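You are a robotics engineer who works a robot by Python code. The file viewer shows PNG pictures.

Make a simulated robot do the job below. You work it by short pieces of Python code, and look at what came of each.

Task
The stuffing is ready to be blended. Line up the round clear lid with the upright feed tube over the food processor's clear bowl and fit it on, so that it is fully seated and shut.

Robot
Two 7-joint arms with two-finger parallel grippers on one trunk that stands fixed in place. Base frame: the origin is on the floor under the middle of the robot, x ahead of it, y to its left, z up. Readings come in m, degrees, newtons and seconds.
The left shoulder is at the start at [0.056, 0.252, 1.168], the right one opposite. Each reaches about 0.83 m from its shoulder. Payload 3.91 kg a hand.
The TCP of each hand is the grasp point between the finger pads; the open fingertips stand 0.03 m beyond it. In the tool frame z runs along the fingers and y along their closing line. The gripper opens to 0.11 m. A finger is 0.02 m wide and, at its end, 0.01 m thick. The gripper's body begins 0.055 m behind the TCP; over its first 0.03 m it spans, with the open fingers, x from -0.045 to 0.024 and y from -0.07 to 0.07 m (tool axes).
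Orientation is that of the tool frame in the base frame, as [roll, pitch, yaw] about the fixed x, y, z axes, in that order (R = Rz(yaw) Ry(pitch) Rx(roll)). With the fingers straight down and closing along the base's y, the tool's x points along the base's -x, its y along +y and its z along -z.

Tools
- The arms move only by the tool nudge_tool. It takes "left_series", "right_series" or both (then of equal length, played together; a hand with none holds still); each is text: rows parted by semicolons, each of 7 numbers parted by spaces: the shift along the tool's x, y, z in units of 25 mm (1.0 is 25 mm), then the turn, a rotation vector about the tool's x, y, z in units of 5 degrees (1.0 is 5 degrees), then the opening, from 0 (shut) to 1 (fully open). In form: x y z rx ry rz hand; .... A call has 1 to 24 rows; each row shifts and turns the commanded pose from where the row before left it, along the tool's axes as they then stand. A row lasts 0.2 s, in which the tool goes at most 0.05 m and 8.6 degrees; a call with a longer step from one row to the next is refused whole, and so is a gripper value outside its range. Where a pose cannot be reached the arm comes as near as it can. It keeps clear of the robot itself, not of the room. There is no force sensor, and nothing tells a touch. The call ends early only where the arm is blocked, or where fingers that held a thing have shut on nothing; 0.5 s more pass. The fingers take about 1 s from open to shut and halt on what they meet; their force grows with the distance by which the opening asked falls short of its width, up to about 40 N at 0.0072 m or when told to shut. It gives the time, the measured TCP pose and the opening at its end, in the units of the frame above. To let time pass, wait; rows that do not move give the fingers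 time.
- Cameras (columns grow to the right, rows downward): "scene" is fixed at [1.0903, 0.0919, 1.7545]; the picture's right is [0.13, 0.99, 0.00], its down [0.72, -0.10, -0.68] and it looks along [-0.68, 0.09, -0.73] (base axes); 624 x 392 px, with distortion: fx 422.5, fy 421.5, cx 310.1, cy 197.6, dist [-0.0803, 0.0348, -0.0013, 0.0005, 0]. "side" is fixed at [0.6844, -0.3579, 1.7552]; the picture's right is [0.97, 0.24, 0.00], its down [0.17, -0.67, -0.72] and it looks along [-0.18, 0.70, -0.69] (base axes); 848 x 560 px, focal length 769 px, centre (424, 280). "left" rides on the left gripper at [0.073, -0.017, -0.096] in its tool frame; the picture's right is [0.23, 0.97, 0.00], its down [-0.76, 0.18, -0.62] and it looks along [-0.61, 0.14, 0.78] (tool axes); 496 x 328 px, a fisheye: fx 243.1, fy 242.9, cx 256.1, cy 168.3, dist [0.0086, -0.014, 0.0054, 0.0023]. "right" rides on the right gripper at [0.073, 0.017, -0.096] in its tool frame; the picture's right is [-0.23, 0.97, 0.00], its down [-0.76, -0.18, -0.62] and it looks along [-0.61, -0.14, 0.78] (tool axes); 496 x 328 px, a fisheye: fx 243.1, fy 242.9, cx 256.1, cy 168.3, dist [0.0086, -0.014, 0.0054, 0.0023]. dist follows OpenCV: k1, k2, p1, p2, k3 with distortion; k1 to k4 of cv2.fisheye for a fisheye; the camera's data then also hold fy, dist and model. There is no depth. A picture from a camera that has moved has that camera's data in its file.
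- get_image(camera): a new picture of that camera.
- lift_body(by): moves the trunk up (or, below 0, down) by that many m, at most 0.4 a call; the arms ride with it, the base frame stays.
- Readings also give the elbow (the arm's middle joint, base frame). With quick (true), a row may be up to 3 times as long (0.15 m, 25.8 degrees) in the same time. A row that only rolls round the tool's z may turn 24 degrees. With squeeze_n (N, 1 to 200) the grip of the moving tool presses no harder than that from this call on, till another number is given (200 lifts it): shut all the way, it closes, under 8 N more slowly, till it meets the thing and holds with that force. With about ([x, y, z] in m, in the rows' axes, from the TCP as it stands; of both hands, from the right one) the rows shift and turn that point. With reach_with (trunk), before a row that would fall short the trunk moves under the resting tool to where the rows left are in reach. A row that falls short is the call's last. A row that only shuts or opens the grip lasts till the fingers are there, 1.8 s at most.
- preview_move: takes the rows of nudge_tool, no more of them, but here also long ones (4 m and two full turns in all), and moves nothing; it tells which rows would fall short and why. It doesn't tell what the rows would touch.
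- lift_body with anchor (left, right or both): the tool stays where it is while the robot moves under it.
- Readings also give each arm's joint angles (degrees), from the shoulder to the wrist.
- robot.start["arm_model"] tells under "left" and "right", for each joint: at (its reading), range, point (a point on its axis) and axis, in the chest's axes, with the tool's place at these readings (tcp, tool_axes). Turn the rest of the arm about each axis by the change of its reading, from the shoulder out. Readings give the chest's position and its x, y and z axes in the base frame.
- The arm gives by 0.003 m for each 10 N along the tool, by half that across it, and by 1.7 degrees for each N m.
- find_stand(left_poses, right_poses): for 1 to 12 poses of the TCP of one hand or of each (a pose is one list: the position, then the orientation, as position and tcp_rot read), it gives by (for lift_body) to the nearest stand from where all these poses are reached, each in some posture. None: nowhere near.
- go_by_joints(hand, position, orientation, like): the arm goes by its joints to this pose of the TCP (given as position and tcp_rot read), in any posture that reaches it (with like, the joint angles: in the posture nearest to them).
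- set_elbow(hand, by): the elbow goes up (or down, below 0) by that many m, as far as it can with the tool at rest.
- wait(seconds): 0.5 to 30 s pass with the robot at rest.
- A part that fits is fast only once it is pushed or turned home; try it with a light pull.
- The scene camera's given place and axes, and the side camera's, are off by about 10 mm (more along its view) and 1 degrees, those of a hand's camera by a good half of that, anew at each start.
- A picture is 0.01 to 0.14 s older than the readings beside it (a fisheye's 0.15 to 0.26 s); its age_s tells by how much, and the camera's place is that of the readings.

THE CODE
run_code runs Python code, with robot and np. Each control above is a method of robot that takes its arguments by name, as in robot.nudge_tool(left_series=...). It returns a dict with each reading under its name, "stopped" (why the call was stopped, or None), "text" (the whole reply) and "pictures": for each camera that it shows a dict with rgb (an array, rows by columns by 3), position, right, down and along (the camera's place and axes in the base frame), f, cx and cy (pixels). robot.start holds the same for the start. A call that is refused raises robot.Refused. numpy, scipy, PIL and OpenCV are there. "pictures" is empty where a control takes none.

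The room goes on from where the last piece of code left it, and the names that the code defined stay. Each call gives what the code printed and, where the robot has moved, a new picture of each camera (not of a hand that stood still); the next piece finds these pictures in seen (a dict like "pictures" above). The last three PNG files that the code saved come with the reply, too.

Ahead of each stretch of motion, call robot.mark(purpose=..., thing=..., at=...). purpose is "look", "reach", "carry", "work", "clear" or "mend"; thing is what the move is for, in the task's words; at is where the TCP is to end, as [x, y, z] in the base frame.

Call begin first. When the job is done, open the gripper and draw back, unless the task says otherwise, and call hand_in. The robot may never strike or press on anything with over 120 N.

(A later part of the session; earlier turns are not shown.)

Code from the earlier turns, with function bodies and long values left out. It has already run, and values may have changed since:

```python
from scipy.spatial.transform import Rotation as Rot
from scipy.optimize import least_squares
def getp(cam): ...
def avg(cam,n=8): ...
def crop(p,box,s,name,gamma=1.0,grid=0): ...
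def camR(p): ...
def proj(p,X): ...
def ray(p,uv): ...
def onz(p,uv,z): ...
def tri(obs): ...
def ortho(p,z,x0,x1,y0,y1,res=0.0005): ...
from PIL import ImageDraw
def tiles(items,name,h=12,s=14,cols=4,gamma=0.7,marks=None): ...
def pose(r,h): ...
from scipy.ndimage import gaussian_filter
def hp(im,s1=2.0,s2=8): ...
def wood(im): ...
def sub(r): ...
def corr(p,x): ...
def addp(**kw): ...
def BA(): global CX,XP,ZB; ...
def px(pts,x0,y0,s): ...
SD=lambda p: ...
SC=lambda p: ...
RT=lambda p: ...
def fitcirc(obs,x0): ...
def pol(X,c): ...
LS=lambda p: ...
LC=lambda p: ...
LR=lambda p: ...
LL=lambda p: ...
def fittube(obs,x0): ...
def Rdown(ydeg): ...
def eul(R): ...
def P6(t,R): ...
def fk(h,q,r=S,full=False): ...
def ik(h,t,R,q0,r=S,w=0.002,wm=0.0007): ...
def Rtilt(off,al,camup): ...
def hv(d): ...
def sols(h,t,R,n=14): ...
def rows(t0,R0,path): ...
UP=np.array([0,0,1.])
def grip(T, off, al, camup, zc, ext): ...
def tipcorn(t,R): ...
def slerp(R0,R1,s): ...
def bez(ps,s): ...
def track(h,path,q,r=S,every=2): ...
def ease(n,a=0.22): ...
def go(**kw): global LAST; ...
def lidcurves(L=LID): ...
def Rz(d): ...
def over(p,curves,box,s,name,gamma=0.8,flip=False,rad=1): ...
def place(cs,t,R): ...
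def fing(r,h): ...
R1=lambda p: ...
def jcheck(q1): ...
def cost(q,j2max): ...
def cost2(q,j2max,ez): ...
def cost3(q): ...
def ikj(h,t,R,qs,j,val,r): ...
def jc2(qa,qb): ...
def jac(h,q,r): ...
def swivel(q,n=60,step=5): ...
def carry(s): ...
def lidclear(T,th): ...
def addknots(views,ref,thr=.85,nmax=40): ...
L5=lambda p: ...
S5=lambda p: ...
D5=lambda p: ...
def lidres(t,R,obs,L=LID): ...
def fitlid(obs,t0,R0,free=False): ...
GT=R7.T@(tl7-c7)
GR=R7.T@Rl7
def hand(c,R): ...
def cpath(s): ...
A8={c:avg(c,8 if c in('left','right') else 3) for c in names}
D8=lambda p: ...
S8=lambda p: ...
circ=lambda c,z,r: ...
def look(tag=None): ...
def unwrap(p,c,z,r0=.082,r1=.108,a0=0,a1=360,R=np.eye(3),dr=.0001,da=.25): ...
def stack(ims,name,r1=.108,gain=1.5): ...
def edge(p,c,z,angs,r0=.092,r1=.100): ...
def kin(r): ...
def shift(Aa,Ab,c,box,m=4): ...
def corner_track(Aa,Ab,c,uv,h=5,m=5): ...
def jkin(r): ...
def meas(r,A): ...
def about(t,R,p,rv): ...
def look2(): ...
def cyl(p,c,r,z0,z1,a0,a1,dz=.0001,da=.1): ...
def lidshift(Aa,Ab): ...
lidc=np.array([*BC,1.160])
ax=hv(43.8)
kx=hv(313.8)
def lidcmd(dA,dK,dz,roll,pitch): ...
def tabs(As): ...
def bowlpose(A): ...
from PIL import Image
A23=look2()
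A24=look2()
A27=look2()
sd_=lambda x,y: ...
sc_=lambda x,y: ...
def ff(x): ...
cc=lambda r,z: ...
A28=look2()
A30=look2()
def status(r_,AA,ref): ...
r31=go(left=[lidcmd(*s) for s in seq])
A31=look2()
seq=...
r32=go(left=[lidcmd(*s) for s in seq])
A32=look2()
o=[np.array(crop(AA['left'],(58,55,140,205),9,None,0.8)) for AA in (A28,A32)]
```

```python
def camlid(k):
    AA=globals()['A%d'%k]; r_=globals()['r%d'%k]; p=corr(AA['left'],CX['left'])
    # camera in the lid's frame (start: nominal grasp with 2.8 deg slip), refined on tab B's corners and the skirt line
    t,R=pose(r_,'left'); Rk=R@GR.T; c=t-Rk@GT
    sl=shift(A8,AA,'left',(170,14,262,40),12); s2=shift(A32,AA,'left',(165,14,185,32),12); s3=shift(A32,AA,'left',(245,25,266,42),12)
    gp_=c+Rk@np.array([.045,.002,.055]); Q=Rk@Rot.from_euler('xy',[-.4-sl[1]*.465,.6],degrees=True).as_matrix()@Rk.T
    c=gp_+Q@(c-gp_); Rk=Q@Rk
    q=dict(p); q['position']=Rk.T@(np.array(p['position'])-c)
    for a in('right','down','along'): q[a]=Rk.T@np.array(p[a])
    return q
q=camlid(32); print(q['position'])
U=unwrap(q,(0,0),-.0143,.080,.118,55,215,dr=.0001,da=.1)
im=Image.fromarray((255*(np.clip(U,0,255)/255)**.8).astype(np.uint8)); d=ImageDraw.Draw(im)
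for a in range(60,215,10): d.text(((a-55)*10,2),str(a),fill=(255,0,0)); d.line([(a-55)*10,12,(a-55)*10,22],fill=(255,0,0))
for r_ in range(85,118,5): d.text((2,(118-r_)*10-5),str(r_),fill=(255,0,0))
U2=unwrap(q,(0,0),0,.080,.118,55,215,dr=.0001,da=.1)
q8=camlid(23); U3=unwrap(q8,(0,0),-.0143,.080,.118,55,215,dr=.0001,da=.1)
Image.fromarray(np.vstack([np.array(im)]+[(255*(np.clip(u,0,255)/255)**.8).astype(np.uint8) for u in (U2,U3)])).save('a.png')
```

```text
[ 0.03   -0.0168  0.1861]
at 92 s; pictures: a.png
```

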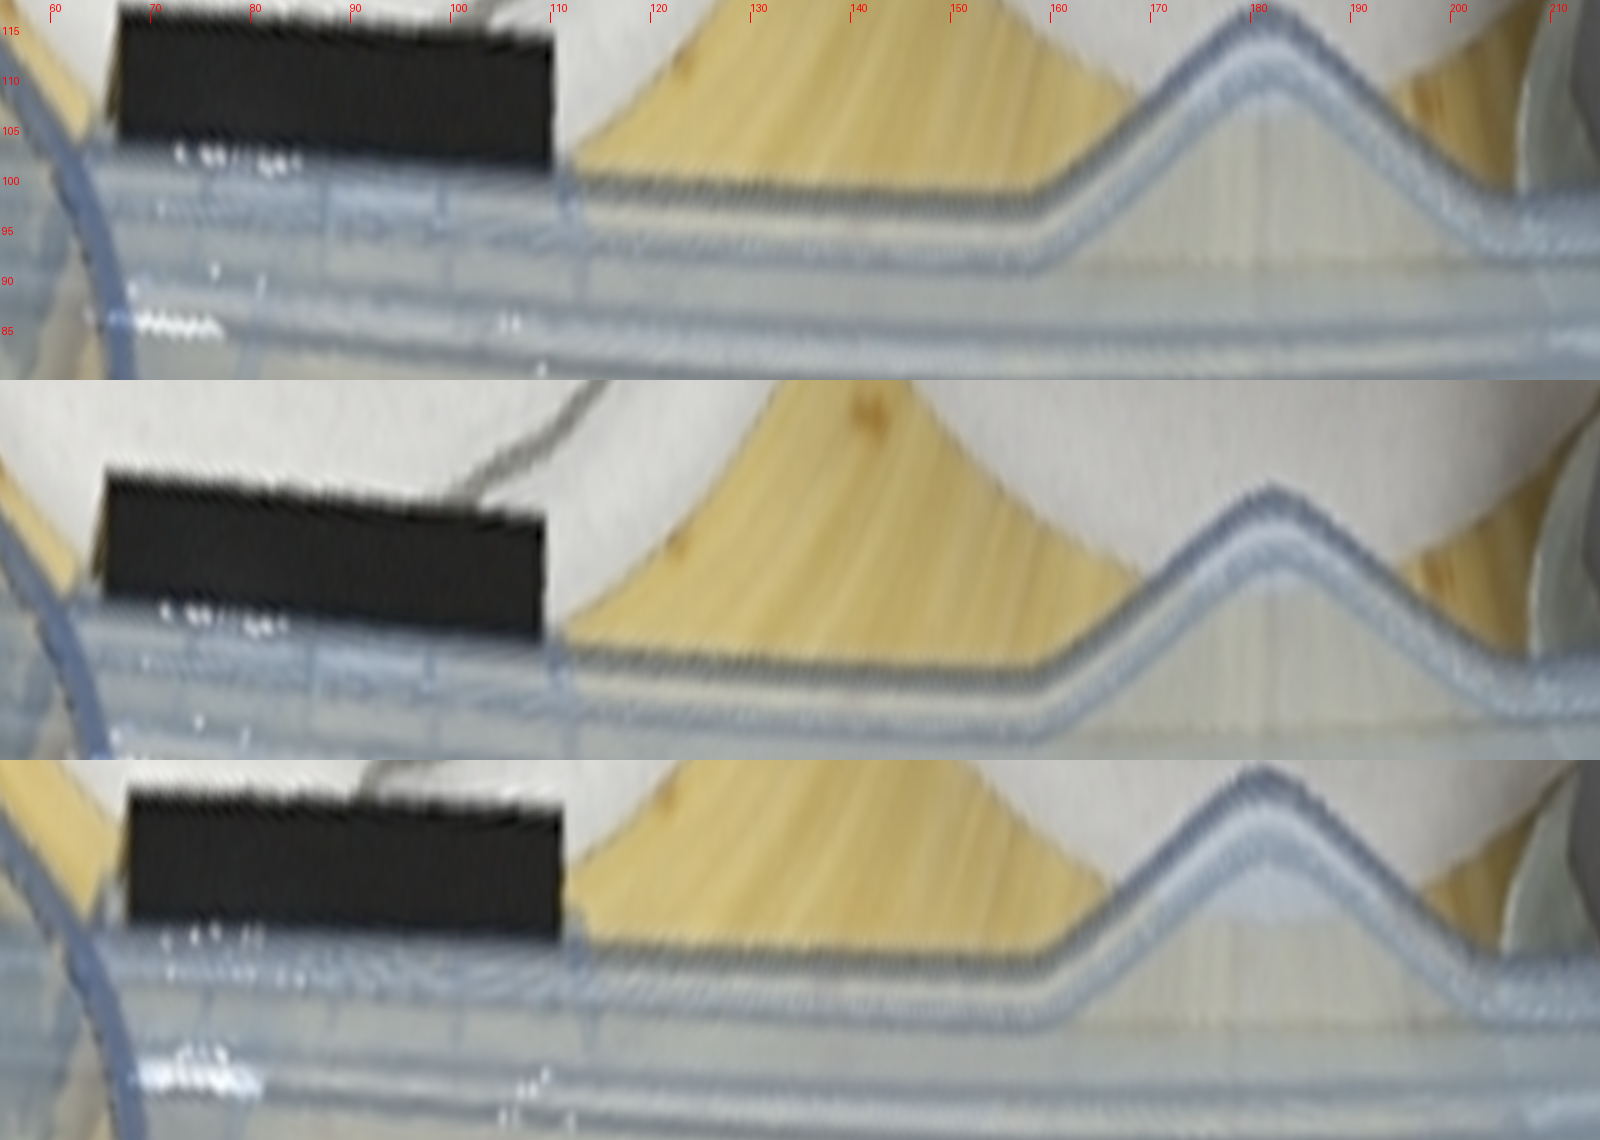

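```python
from scipy.ndimage import gaussian_filter1d as g1
def prof(q,z,r0,r1,a,w=3):
    U=unwrap(q,(0,0),z,r0,r1,a-w,a+w,dr=.00005,da=.2)[...,0]; rr=np.arange(r1,r0,-.00005)[:len(U)]; return rr,np.median(U,1)
def minima(rr,v,lo,hi):
    v=g1(v,4); i=[j for j in range(1,len(v)-1) if v[j]<v[j-1] and v[j]<=v[j+1] and lo<rr[j]<hi]; return [(rr[j],min(v[max(j-40,0):j+1].max(),v[j:j+40].max())-v[j]) for j in i]
def rotq(q,x):
    Q=Rot.from_rotvec(np.radians(x[:3])).as_matrix(); o=dict(q)
    for a in('right','down','along'): o[a]=Q@q[a]
    o['position']=q['position']+np.array(x[3:6])/1000; return o
pol3=lambda r,a,z:np.array([r*np.cos(np.radians(a)),r*np.sin(np.radians(a)),z])
def two(q,a):
    m=sorted(minima(*prof(q,-.0143,.074,.096,a),.077,.0925),key=lambda e:e[0]); m=[e for e in m if e[1]>6][:2]; return [e[0] for e in m]
def refine(k):
    q=camlid(k); q=rotq(q,[-.25,1.1,1.2,0,0,0])
    for it in range(3):
        ob=[]
        for a in(73,80,90,100,107):
            rr,v=prof(q,0,.100,.115,a,2); ob.append(('tab',proj(q,pol3(rr[np.argmin(np.gradient(g1(v,4)))],a,0))[0]))
        for r0 in(.099,.103):
            U=unwrap(q,(0,0),0,r0,r0+.002,58,122,da=.02)[...,0].mean(0); g=np.gradient(g1(U,8))
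            ob.append(('e0',proj(q,pol3(r0+.001,58+.02*np.argmin(g),0))[0])) if r0>.1 else None
            ob.append(('e1',proj(q,pol3(r0+.001,58+.02*np.argmax(g),0))[0]))
        for a in range(88,204,8):
            m=two(q,a)
            if len(m)==2: ob.append(('sk',proj(q,pol3(m[1],a,-.0143))[0]))
        def f(x):
            q2=rotq(q,x); o=[]
            for n,uv in ob:
                X=np.ravel(onz(q2,uv,-.0143 if n=='sk' else 0)); r=np.hypot(*X[:2])*1000; a=np.degrees(np.arctan2(X[1],X[0]))
                o.append({'tab':r-107.4,'sk':r-x[6],'e0':(a-68)*1.8,'e1':(a-112)*1.8}[n])
            return np.r_[o,x[3:6]*.3]
        s=least_squares(f,[0,0,0,0,0,0,89],loss='soft_l1',f_scale=.2); q=rotq(q,s.x)
    return q,s
QL={}
for k_ in (15,18,23,24,25,26,28,29,30,31,32):
    q,s=refine(k_); QL[k_]=q
    print(k_,np.round(s.x[6],2),round(np.std(s.fun),2),np.round(q['position']*1000,1),[round((m[1]-m[0])*1000,2) if len(m)==2 else None for m in (two(q,a) for a in (88,96,120,135,150,165,180,195))].__repr__().replace('np.float64',''))
o=[]
for k_,z in((32,-.0143),(32,0),(23,-.0143),(28,-.0143)):
    U=unwrap(QL[k_],(0,0),z,.080,.118,55,215,dr=.0001,da=.1)
    im=Image.fromarray((255*(np.clip(U,0,255)/255)**.8).astype(np.uint8)); d=ImageDraw.Draw(im)
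    for a in range(60,215,10): d.text(((a-55)*10,2),str(a),fill=(255,0,0)); d.line([(a-55)*10,12,(a-55)*10,22],fill=(255,0,0))
    for r_ in range(85,118,5): d.text((2,(118-r_)*10-5),str(r_),fill=(255,0,0))
    o.append(np.array(im))
Image.fromarray(np.vstack(o)).save('a.png')
```

```text
15 90.27 0.1 [ 27.7 -12.3 185.8] [(4.0), (4.15), (4.4), (4.55), (4.75), (4.9), (5.05), (5.1)]
18 90.35 0.1 [ 27.1 -14.3 185.5] [(3.4), (3.45), (3.8), (4.1), (4.25), (4.5), (4.7), (4.95)]
23 90.33 0.05 [ 27.6 -16.4 185. ] [(4.05), (4.35), (4.7), (5.0), (5.25), (5.55), (5.7), (5.8)]
24 90.08 0.06 [ 28.  -15.8 185. ] [(6.25), (6.35), (6.8), (6.85), (6.9), (7.0), (6.75), (6.5)]
25 90.05 0.11 [ 27.1 -15.8 184.9] [(5.3), (5.35), (5.75), (5.8), (5.6), (5.5), (5.1), (4.8)]
26 90.15 0.06 [ 28.7 -15.4 184.9] [(5.3), (5.45), (5.8), (5.95), (5.7), (5.55), (5.15), (4.9)]
28 90.05 0.07 [ 28.5 -16.1 184.5] [(5.35), (5.3), (5.5), (5.55), (5.35), (5.0), (4.75), (4.55)]
29 90.05 0.07 [ 26.7 -16.  185. ] [(5.25), (5.35), (5.45), (5.6), (5.3), (5.15), (4.85), (4.55)]
30 90.06 0.08 [ 25.9 -14.9 185.2] [(5.5), (5.4), (5.35), (5.3), (5.15), (4.85), (4.65), (4.5)]
31 90.08 0.08 [ 29.2 -14.5 184.8] [(5.35), (5.4), (5.5), (5.5), (5.25), (5.15), (5.05), (4.75)]
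32 90.05 0.1 [ 29.6 -15.5 184.9] [(5.4), (5.5), (5.75), (5.7), (5.55), (5.5), (5.3), (5.1)]
at 92 s; pictures: a.png
```

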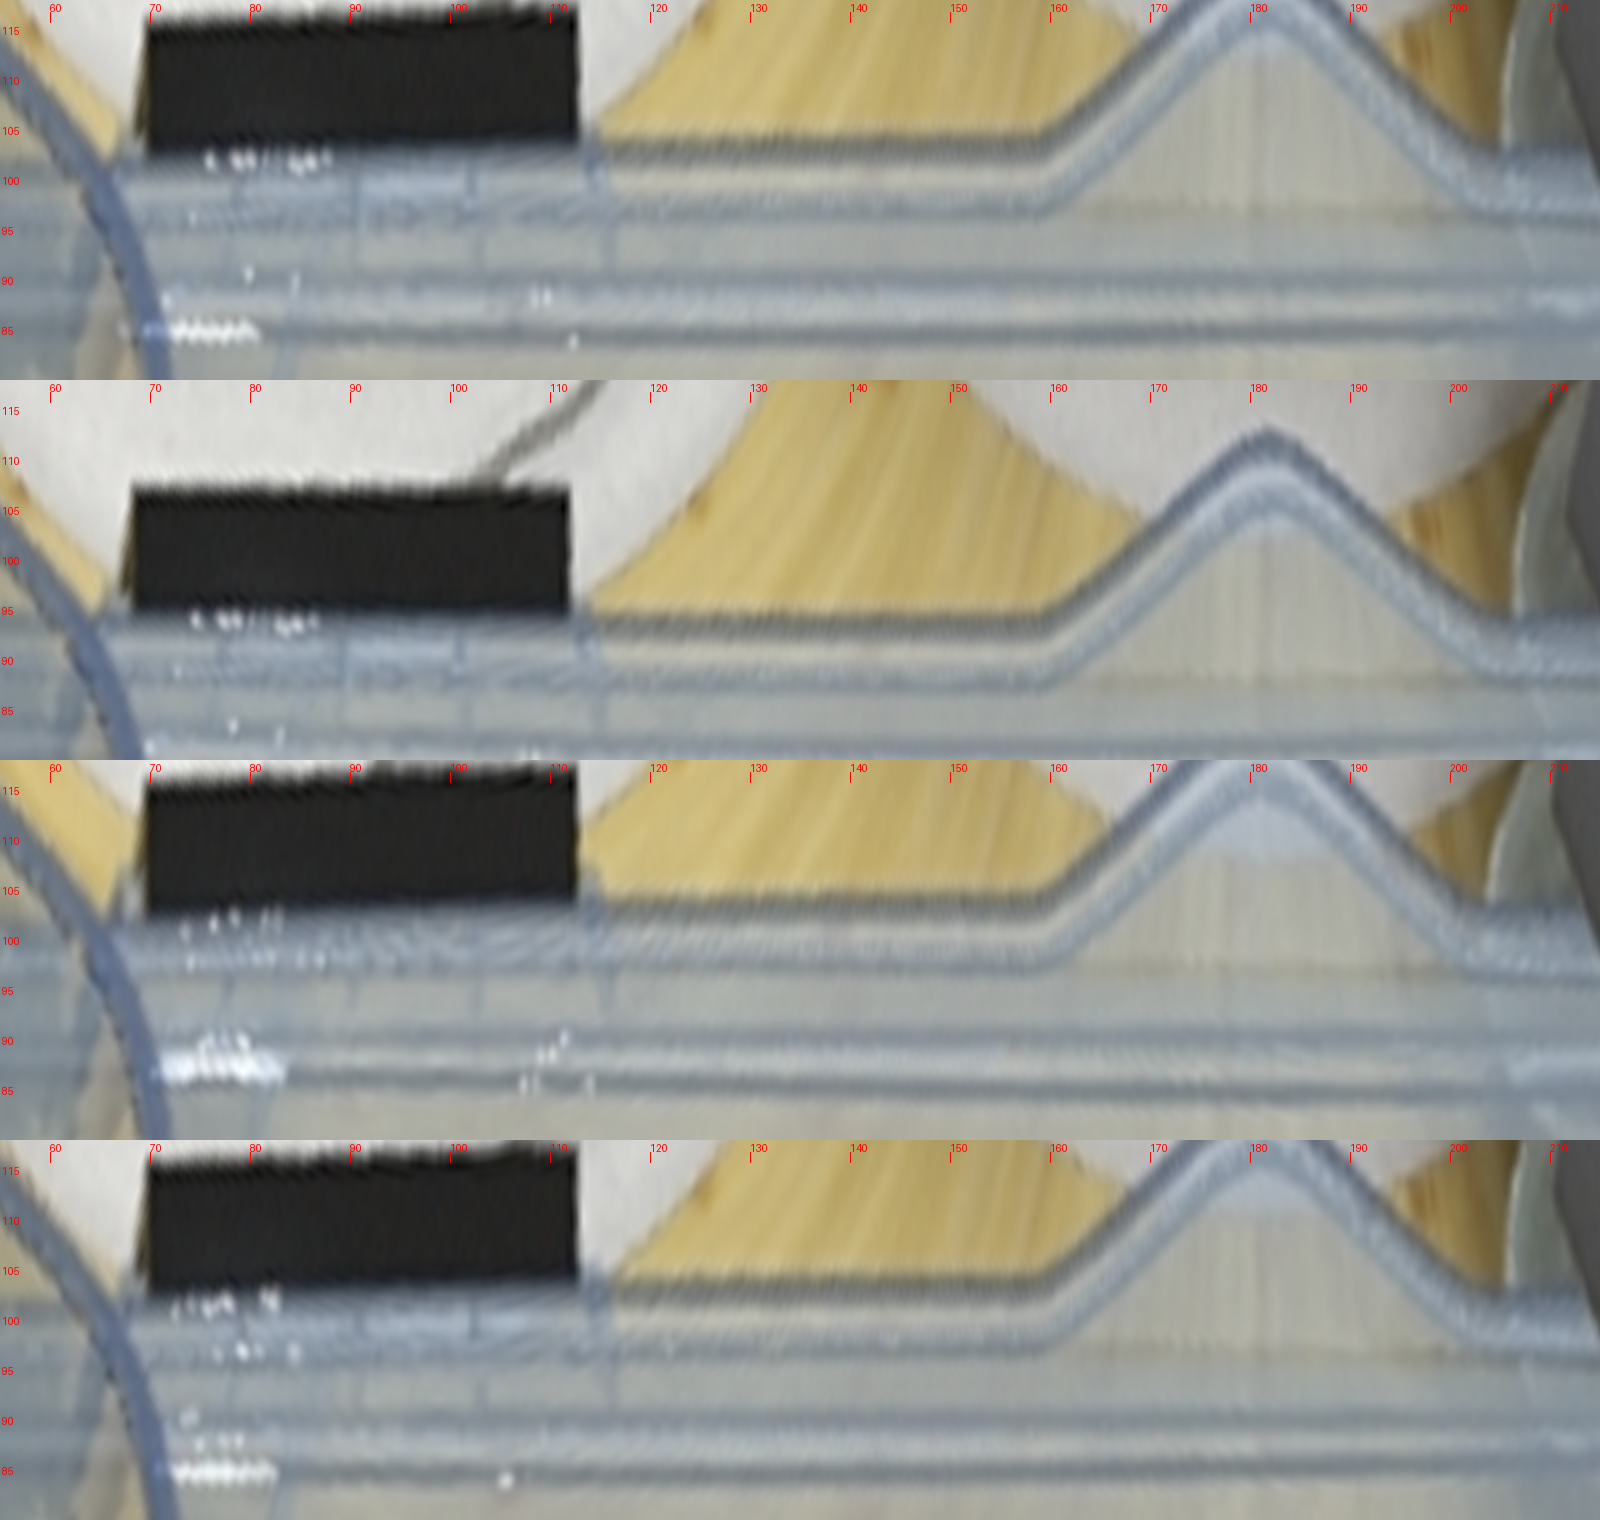

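```python
def lc2(dA,dK,dz,roll,pitch,yaw=0):
    t,R,g=lidcmd(dA,dK,dz,roll,pitch); t,R=about(t,R,lidc,UP*yaw); return t,R,g
def spacing(k):
    q,s=refine(k); QL[k]=q
    print(k,'spacing',[float(round((m[1]-m[0])*1000,2)) if len(m)==2 else None for m in (two(q,a) for a in (88,96,120,135,150,165,180,195))])
seq=[(-3,-2,-4,3.0,-.5,0),(-2.5,-.8,-2,3.1,-.6,.1),(-2.3,0,-.3,3.1,-.6,.25),(-2.3,.3,1.0,3.1,-.6,.4),(-2.3,.3,1.5,3.1,-.6,.5)]
robot.mark(purpose='mend',thing='round clear lid',at=[float(v) for v in lc2(*seq[-1])[0]])
r33=go(left=[lc2(*s) for s in seq])
A33=look2(); status(r33,A33,A32); spacing(33)
tabs([A24,A32,A33])
```

```text
time: 95.1
left_position: [0.6713, 0.2552, 1.2441]
left_tcp_rot: [178.7, -38.1, 45.1]
left_gripper_width: 0.0518
left_joint angles: [149.4, 19.2, -115.9, 61.6, -92.3, 88.1, 79.8]
left_elbow: [0.3238, 0.3346, 1.3471]
right_position: [0.5143, -0.13, 1.1917]
right_tcp_rot: [179.8, 55.2, -64.9]
right_gripper_width: 0.1084
right_joint angles: [109.9, 34.1, -58.4, 75.8, 132.3, -95.9, -60.2]
right_elbow: [0.3499, -0.4166, 1.1637]
left joints allow a turn about the tool's z of: [250.0, -90.0]
trunk travel left (down, up): [-0.429, 0.086]
chest position: [0.0373, 0.0005, 1.1745]
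chest axes: [[0.9157, 0.0, -0.4019], [0.0, 1.0, 0.0], [0.4019, 0.0, 0.9157]]
left err mm [ 0.7979 -0.4351 -0.6746] deg [-0.0804  0.0546  0.1218]
right err mm [ 0.1412  0.4214 -0.2479] deg [0.1327 0.1883 0.264 ]
(array([0.6495, 0.2972, 1.1739]), array([  3.  ,  -0.62, -45.59])) (array([0.6496, 0.2961, 1.1754]), array([  3.02,  -0.73, -45.57]))
tabA (1.81, -0.91) tabB (0.63, -0.2) tube (2.89, -0.68) handle (1.03, 0.02) base (-0.0, -0.0)
left cam tabB (0.22, 5.87) bowl [ 0.22 -0.16 -0.08]
33 spacing [6.8, 6.5, 6.6, 6.5, 6.2, 6.0, 5.85, 5.7]
at 97 s; pictures: scene, left, side, a.png, b.png, c.png
```

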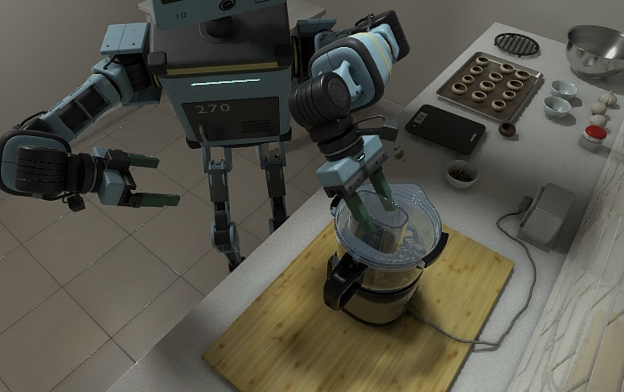

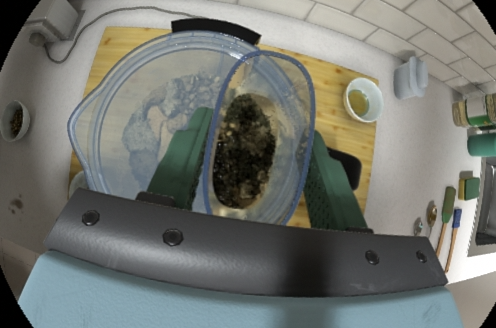

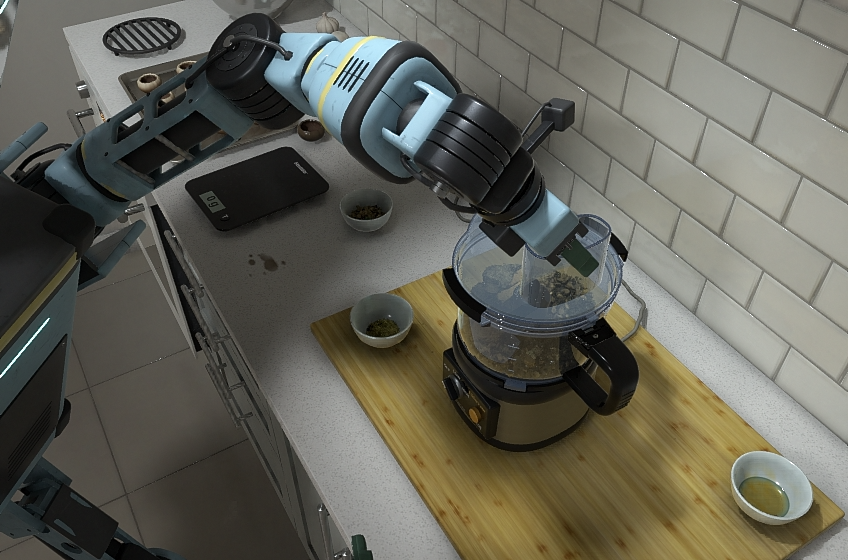

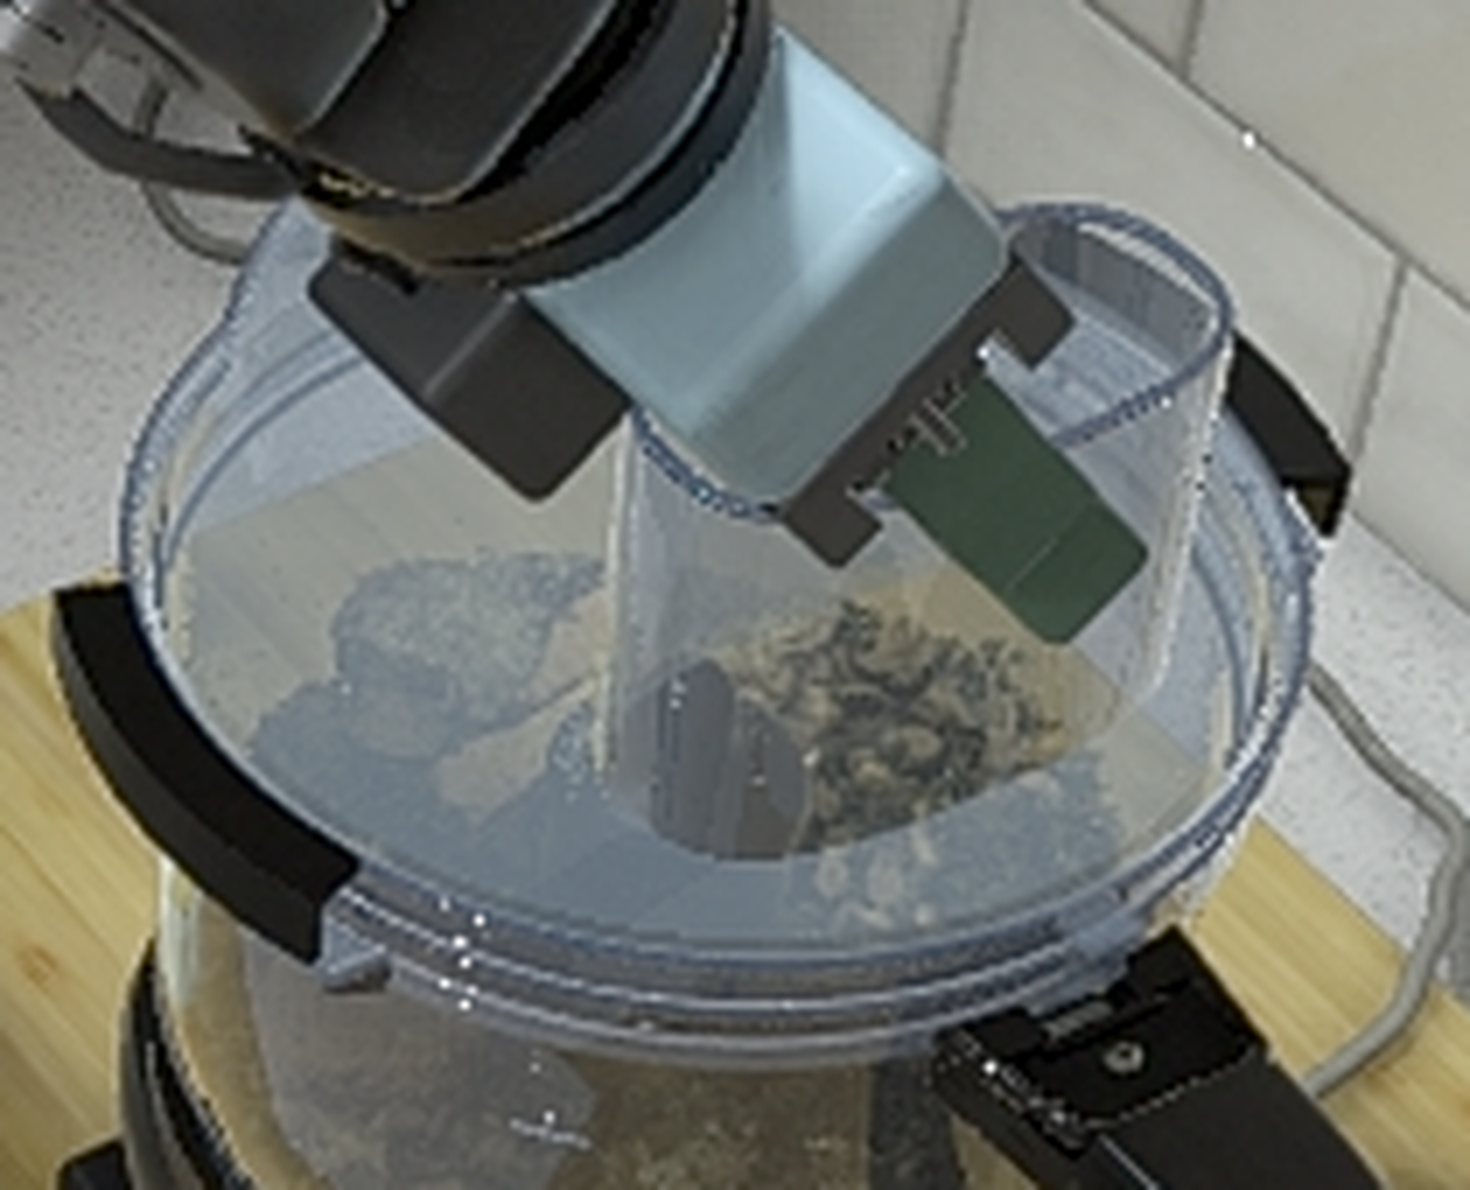

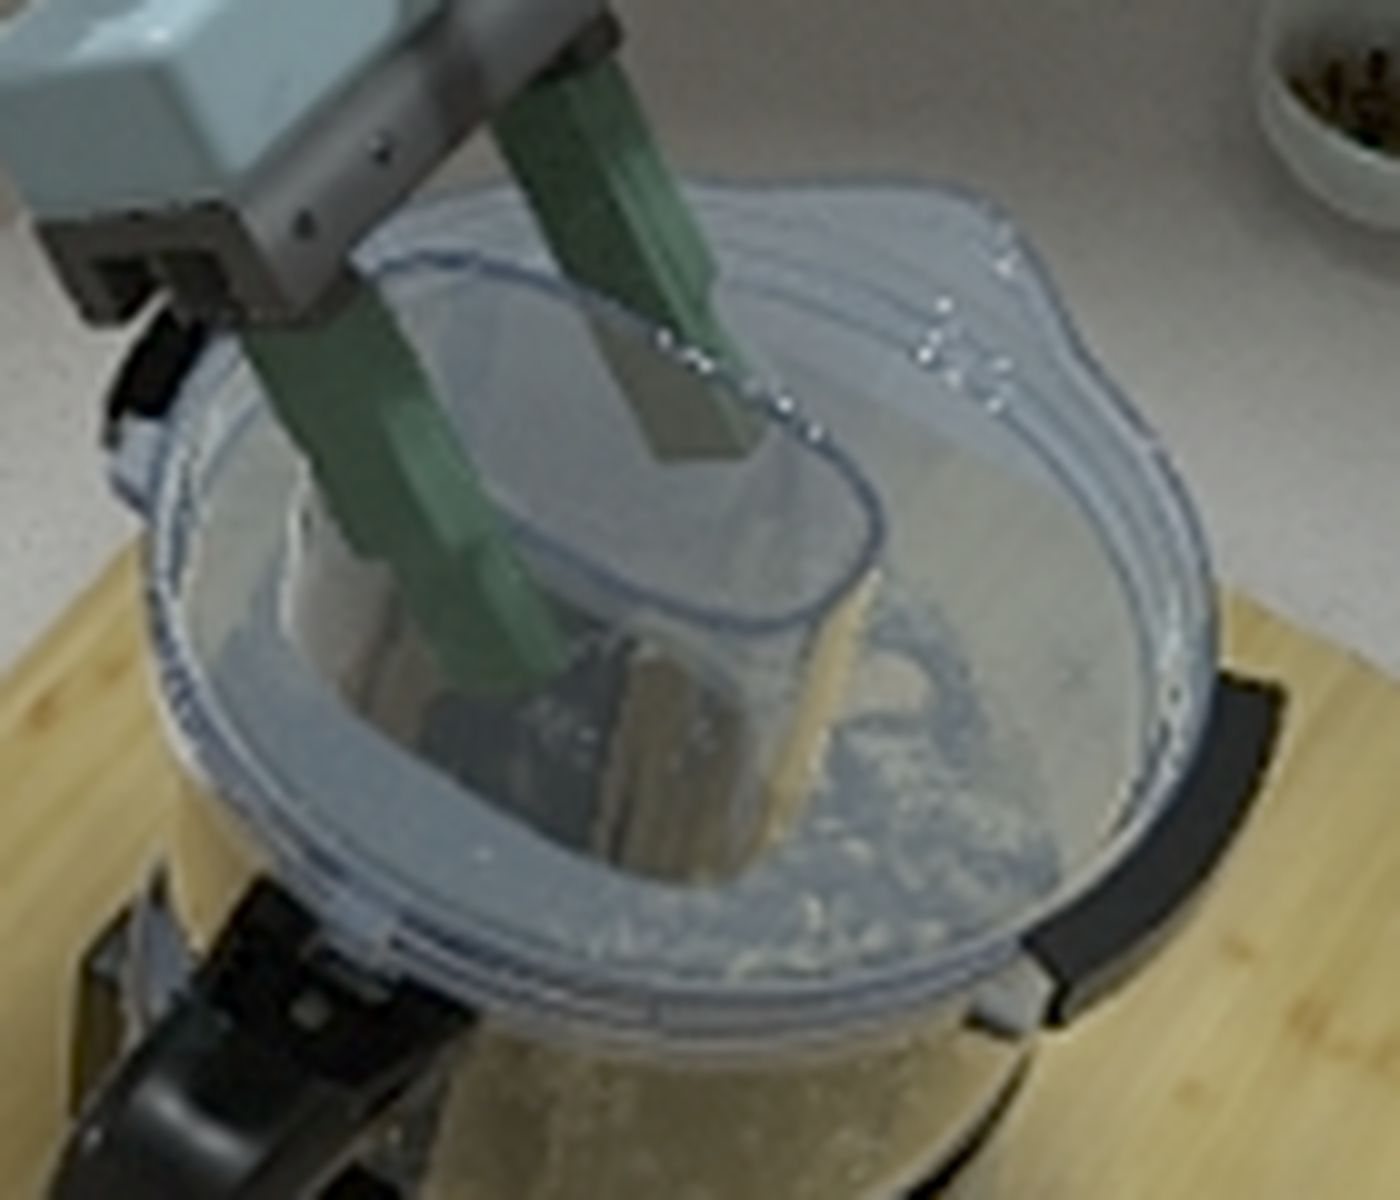

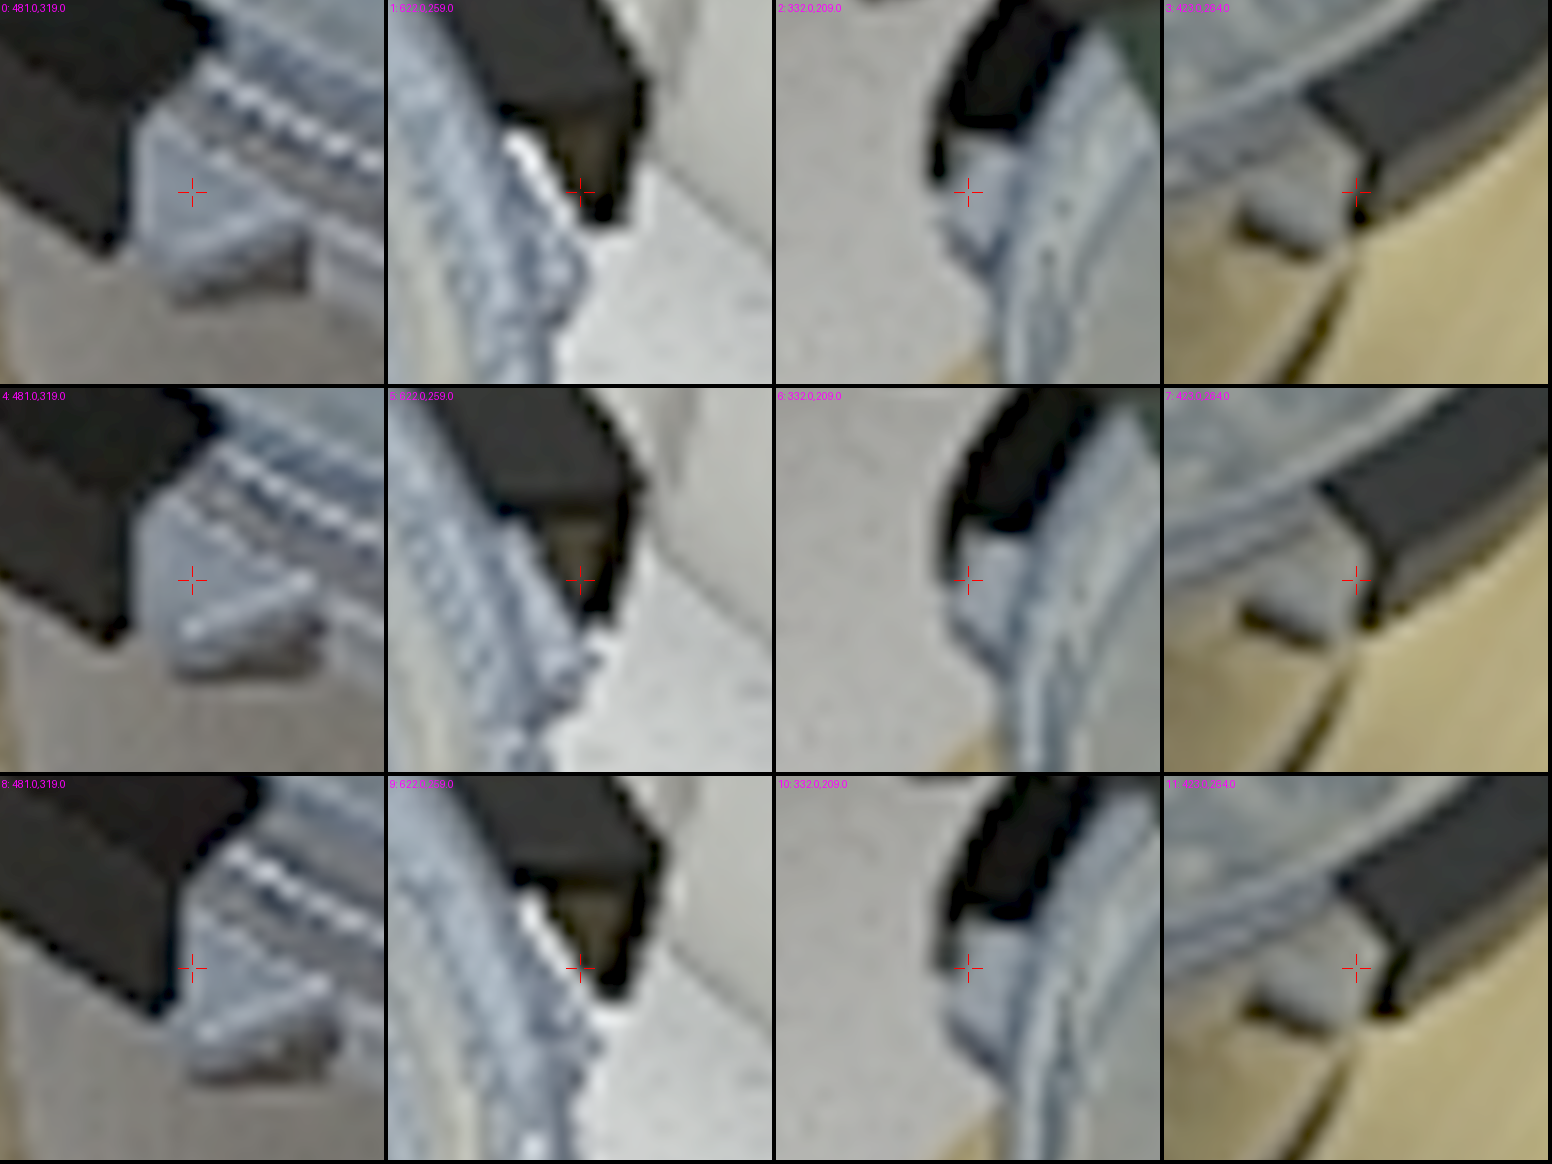

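```python
def lk(Aa,Ab,c,box,init=(0,0),sg=1.0):
    x0,y0,x1,y1=box; a=gaussian_filter(Aa[c]['flt'].mean(2),sg).astype(np.float32); b=gaussian_filter(Ab[c]['flt'].mean(2),sg)
    from scipy.ndimage import map_coordinates
    Y,X=np.mgrid[y0:y1,x0:x1]; pa=a[y0:y1,x0:x1]; bs=b[y0-15:y1+15,x0-15:x1+15]
    f=lambda x:(map_coordinates(bs,[Y-y0+15+x[1],X-x0+15+x[0]],order=3)*x[2]-pa).ravel()
    return least_squares(f,[init[0],init[1],1],loss='soft_l1',f_scale=3,diff_step=1e-3).x[:2]
Cf={n:corr(A27[n],CX[n]) for n in('side','scene')}
LP=[('side',pol3(.103,-112,0),7),('side',pol3(.105,-69,-.010),5),('side',pol3(.106,71,0),5),('scene',pol3(.105,111,0),5),('scene',pol3(.102,71,0),4),('scene',pol3(.106,-71,0),4),('side',np.array([.05,.048,.07]),6),('scene',np.array([.05,.048,.07]),6)]
def Rof(k):
    r_=globals()['r%d'%k]; e=(kin(r_)[1]+jkin(r_)[1])/2; sl=shift(A8,globals()['A%d'%k],'left',(170,14,262,40),12)
    return Rot.from_euler('xyz',[e[0]-.44-sl[1]*.465,e[1]+.45,e[2]-.7],degrees=True).as_matrix()
def lidpose(k,k0=31,t0=np.array([.6462,.2949,1.1716])):
    Aa,Ab=globals()['A%d'%k0],globals()['A%d'%k]; Ra,Rb=Rof(k0),Rof(k); t=t0+(jkin(globals()['r%d'%k])[0]-jkin(globals()['r%d'%k0])[0])*[0,0,1]
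    for it in range(2):
        ob=[]
        for c,X,h_ in LP:
            uv=proj(Cf[c],t0+Ra@X)[0]; u,v=np.round(uv).astype(int); ini=proj(Cf[c],t+Rb@X)[0]-uv
            ob.append((c,X,uv+lk(Aa,Ab,c,(u-h_,v-h_,u+h_+1,v+h_+1),ini+.01)))
        s=least_squares(lambda x:np.concatenate([proj(Cf[c],x/1000+Rb@X)[0]-uv for c,X,uv in ob]),t*1000,loss='soft_l1',f_scale=.15); t=s.x/1000
    b=bowlpose(Ab)[0]; d=(t-t0)[:2]*1000-(b[:2]-bowlpose(Aa)[0][:2])
    print(k,'z',round(t[2]*1000,2),'rel B',round(d@ax[:2],2),'rel K',round(d@kx[:2],2),'rpy',np.round(eul(Rb),2),'rel yaw',round(eul(Rb)[2]+46.2-b[2],2),'rms',round(np.std(s.fun),2))
for k_ in (15,18,20,22,23,24,25,26,27,28,29,30,31,32,33): lidpose(k_)
```

```text
15 z 1171.56 rel B 1.29 rel K -0.72 rpy [ -1.77   0.83 -46.66] rel yaw -0.33 rms 1.02
18 z 1169.67 rel B 1.3 rel K 0.02 rpy [ -1.78   0.46 -46.41] rel yaw 0.12 rms 0.37
20 z 1171.2 rel B 1.29 rel K 0.03 rpy [ -1.68   0.8  -46.99] rel yaw -0.37 rms 0.6
22 z 1171.11 rel B 1.48 rel K 0.06 rpy [ -1.51   1.18 -46.82] rel yaw -0.06 rms 0.26
23 z 1170.45 rel B 1.29 rel K -0.03 rpy [ -1.48   1.26 -46.65] rel yaw 0.08 rms 0.25
24 z 1173.97 rel B 0.06 rel K 0.15 rpy [  1.07   0.75 -47.21] rel yaw -0.46 rms 0.23
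25 z 1170.55 rel B 0.06 rel K -0.19 rpy [  1.36   0.76 -47.27] rel yaw -0.53 rms 0.58
26 z 1170.87 rel B -0.01 rel K 0.19 rpy [  1.15   0.86 -47.07] rel yaw -0.33 rms 0.35
27 z 1170.71 rel B -0.19 rel K -0.03 rpy [  1.36   0.77 -46.94] rel yaw -0.3 rms 0.35
28 z 1170.79 rel B -0.25 rel K -0.25 rpy [  1.41   0.56 -46.68] rel yaw -0.01 rms 0.44
29 z 1170.93 rel B 0.32 rel K 0.13 rpy [  0.89   0.57 -46.98] rel yaw -0.52 rms 0.24
30 z 1171.61 rel B 0.05 rel K -0.21 rpy [  0.85  -0.36 -46.69] rel yaw -0.41 rms 0.13
31 z 1171.6 rel B 0.0 rel K 0.0 rpy [  0.68   0.04 -46.53] rel yaw -0.25 rms 0.0
32 z 1171.65 rel B 0.07 rel K -0.65 rpy [  0.6   -0.29 -47.04] rel yaw -0.4 rms 0.18
33 z 1173.9 rel B 1.08 rel K 0.07 rpy [ -0.16  -0.22 -46.28] rel yaw -0.0 rms 0.2
at 97 s; pictures: none, as the robot has not moved
```

```python
seq=[(-1.7,.3,.7,3.1,-.6,.5),(-1.5,.3,-.2,3.05,-.6,.5),(-1.5,.3,-1.2,3.0,-.65,.5),(-1.5,.3,-2.2,2.95,-.7,.5),(-1.6,.3,-3.0,2.9,-.75,.5)]
robot.mark(purpose='work',thing='round clear lid',at=[float(v) for v in lc2(-2,.3,-6,2.9,-.75,.5)[0]])
r34=go(left=[lc2(*s) for s in seq])
A34=look2(); status(r34,A34,A33); spacing(34); lidpose(34)
tabs([A32,A33,A34])
```

```text
time: 98.3
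left_position: [0.6698, 0.2553, 1.2415]
left_tcp_rot: [178.9, -37.7, 45.0]
left_gripper_width: 0.0518
left_joint angles: [149.2, 19.3, -115.9, 61.6, -92.1, 88.2, 79.6]
left_elbow: [0.3266, 0.3335, 1.345]
right_position: [0.5146, -0.1302, 1.1915]
right_tcp_rot: [179.8, 55.2, -64.9]
right_gripper_width: 0.1084
right_joint angles: [109.9, 34.1, -58.4, 75.8, 132.3, -95.9, -60.2]
right_elbow: [0.3499, -0.4166, 1.1637]
left joints allow a turn about the tool's z of: [250.0, -90.0]
trunk travel left (down, up): [-0.429, 0.086]
chest position: [0.0376, 0.0003, 1.1746]
chest axes: [[0.9157, 0.0001, -0.4019], [0.0, 1.0, 0.0002], [0.4019, -0.0002, 0.9157]]
left err mm [-0.2534 -0.2036  1.0648] deg [-0.0046  0.4109  0.1491]
right err mm [ 0.4412  0.2214 -0.4479] deg [0.1327 0.1883 0.264 ]
(array([0.6475, 0.2971, 1.1714]), array([  2.6 ,  -0.47, -45.57])) (array([0.6488, 0.2967, 1.1729]), array([  2.62,  -0.46, -45.6 ]))
tabA (-0.23, 0.74) tabB (-0.22, 0.61) tube (-0.12, 1.97) handle (0.0, 0.01) base (-0.01, 0.01)
left cam tabB (0.22, 5.91) bowl [ 0.2  -0.16 -0.08]
34 spacing [5.15, 5.25, 5.45, 5.55, 5.6, 5.6, 5.7, 5.7]
34 z 1171.85 rel B 0.96 rel K -0.48 rpy [ -0.58  -0.01 -46.28] rel yaw -0.01 rms 0.15
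at 100 s; pictures: scene, side, a.png, b.png, c.png
```

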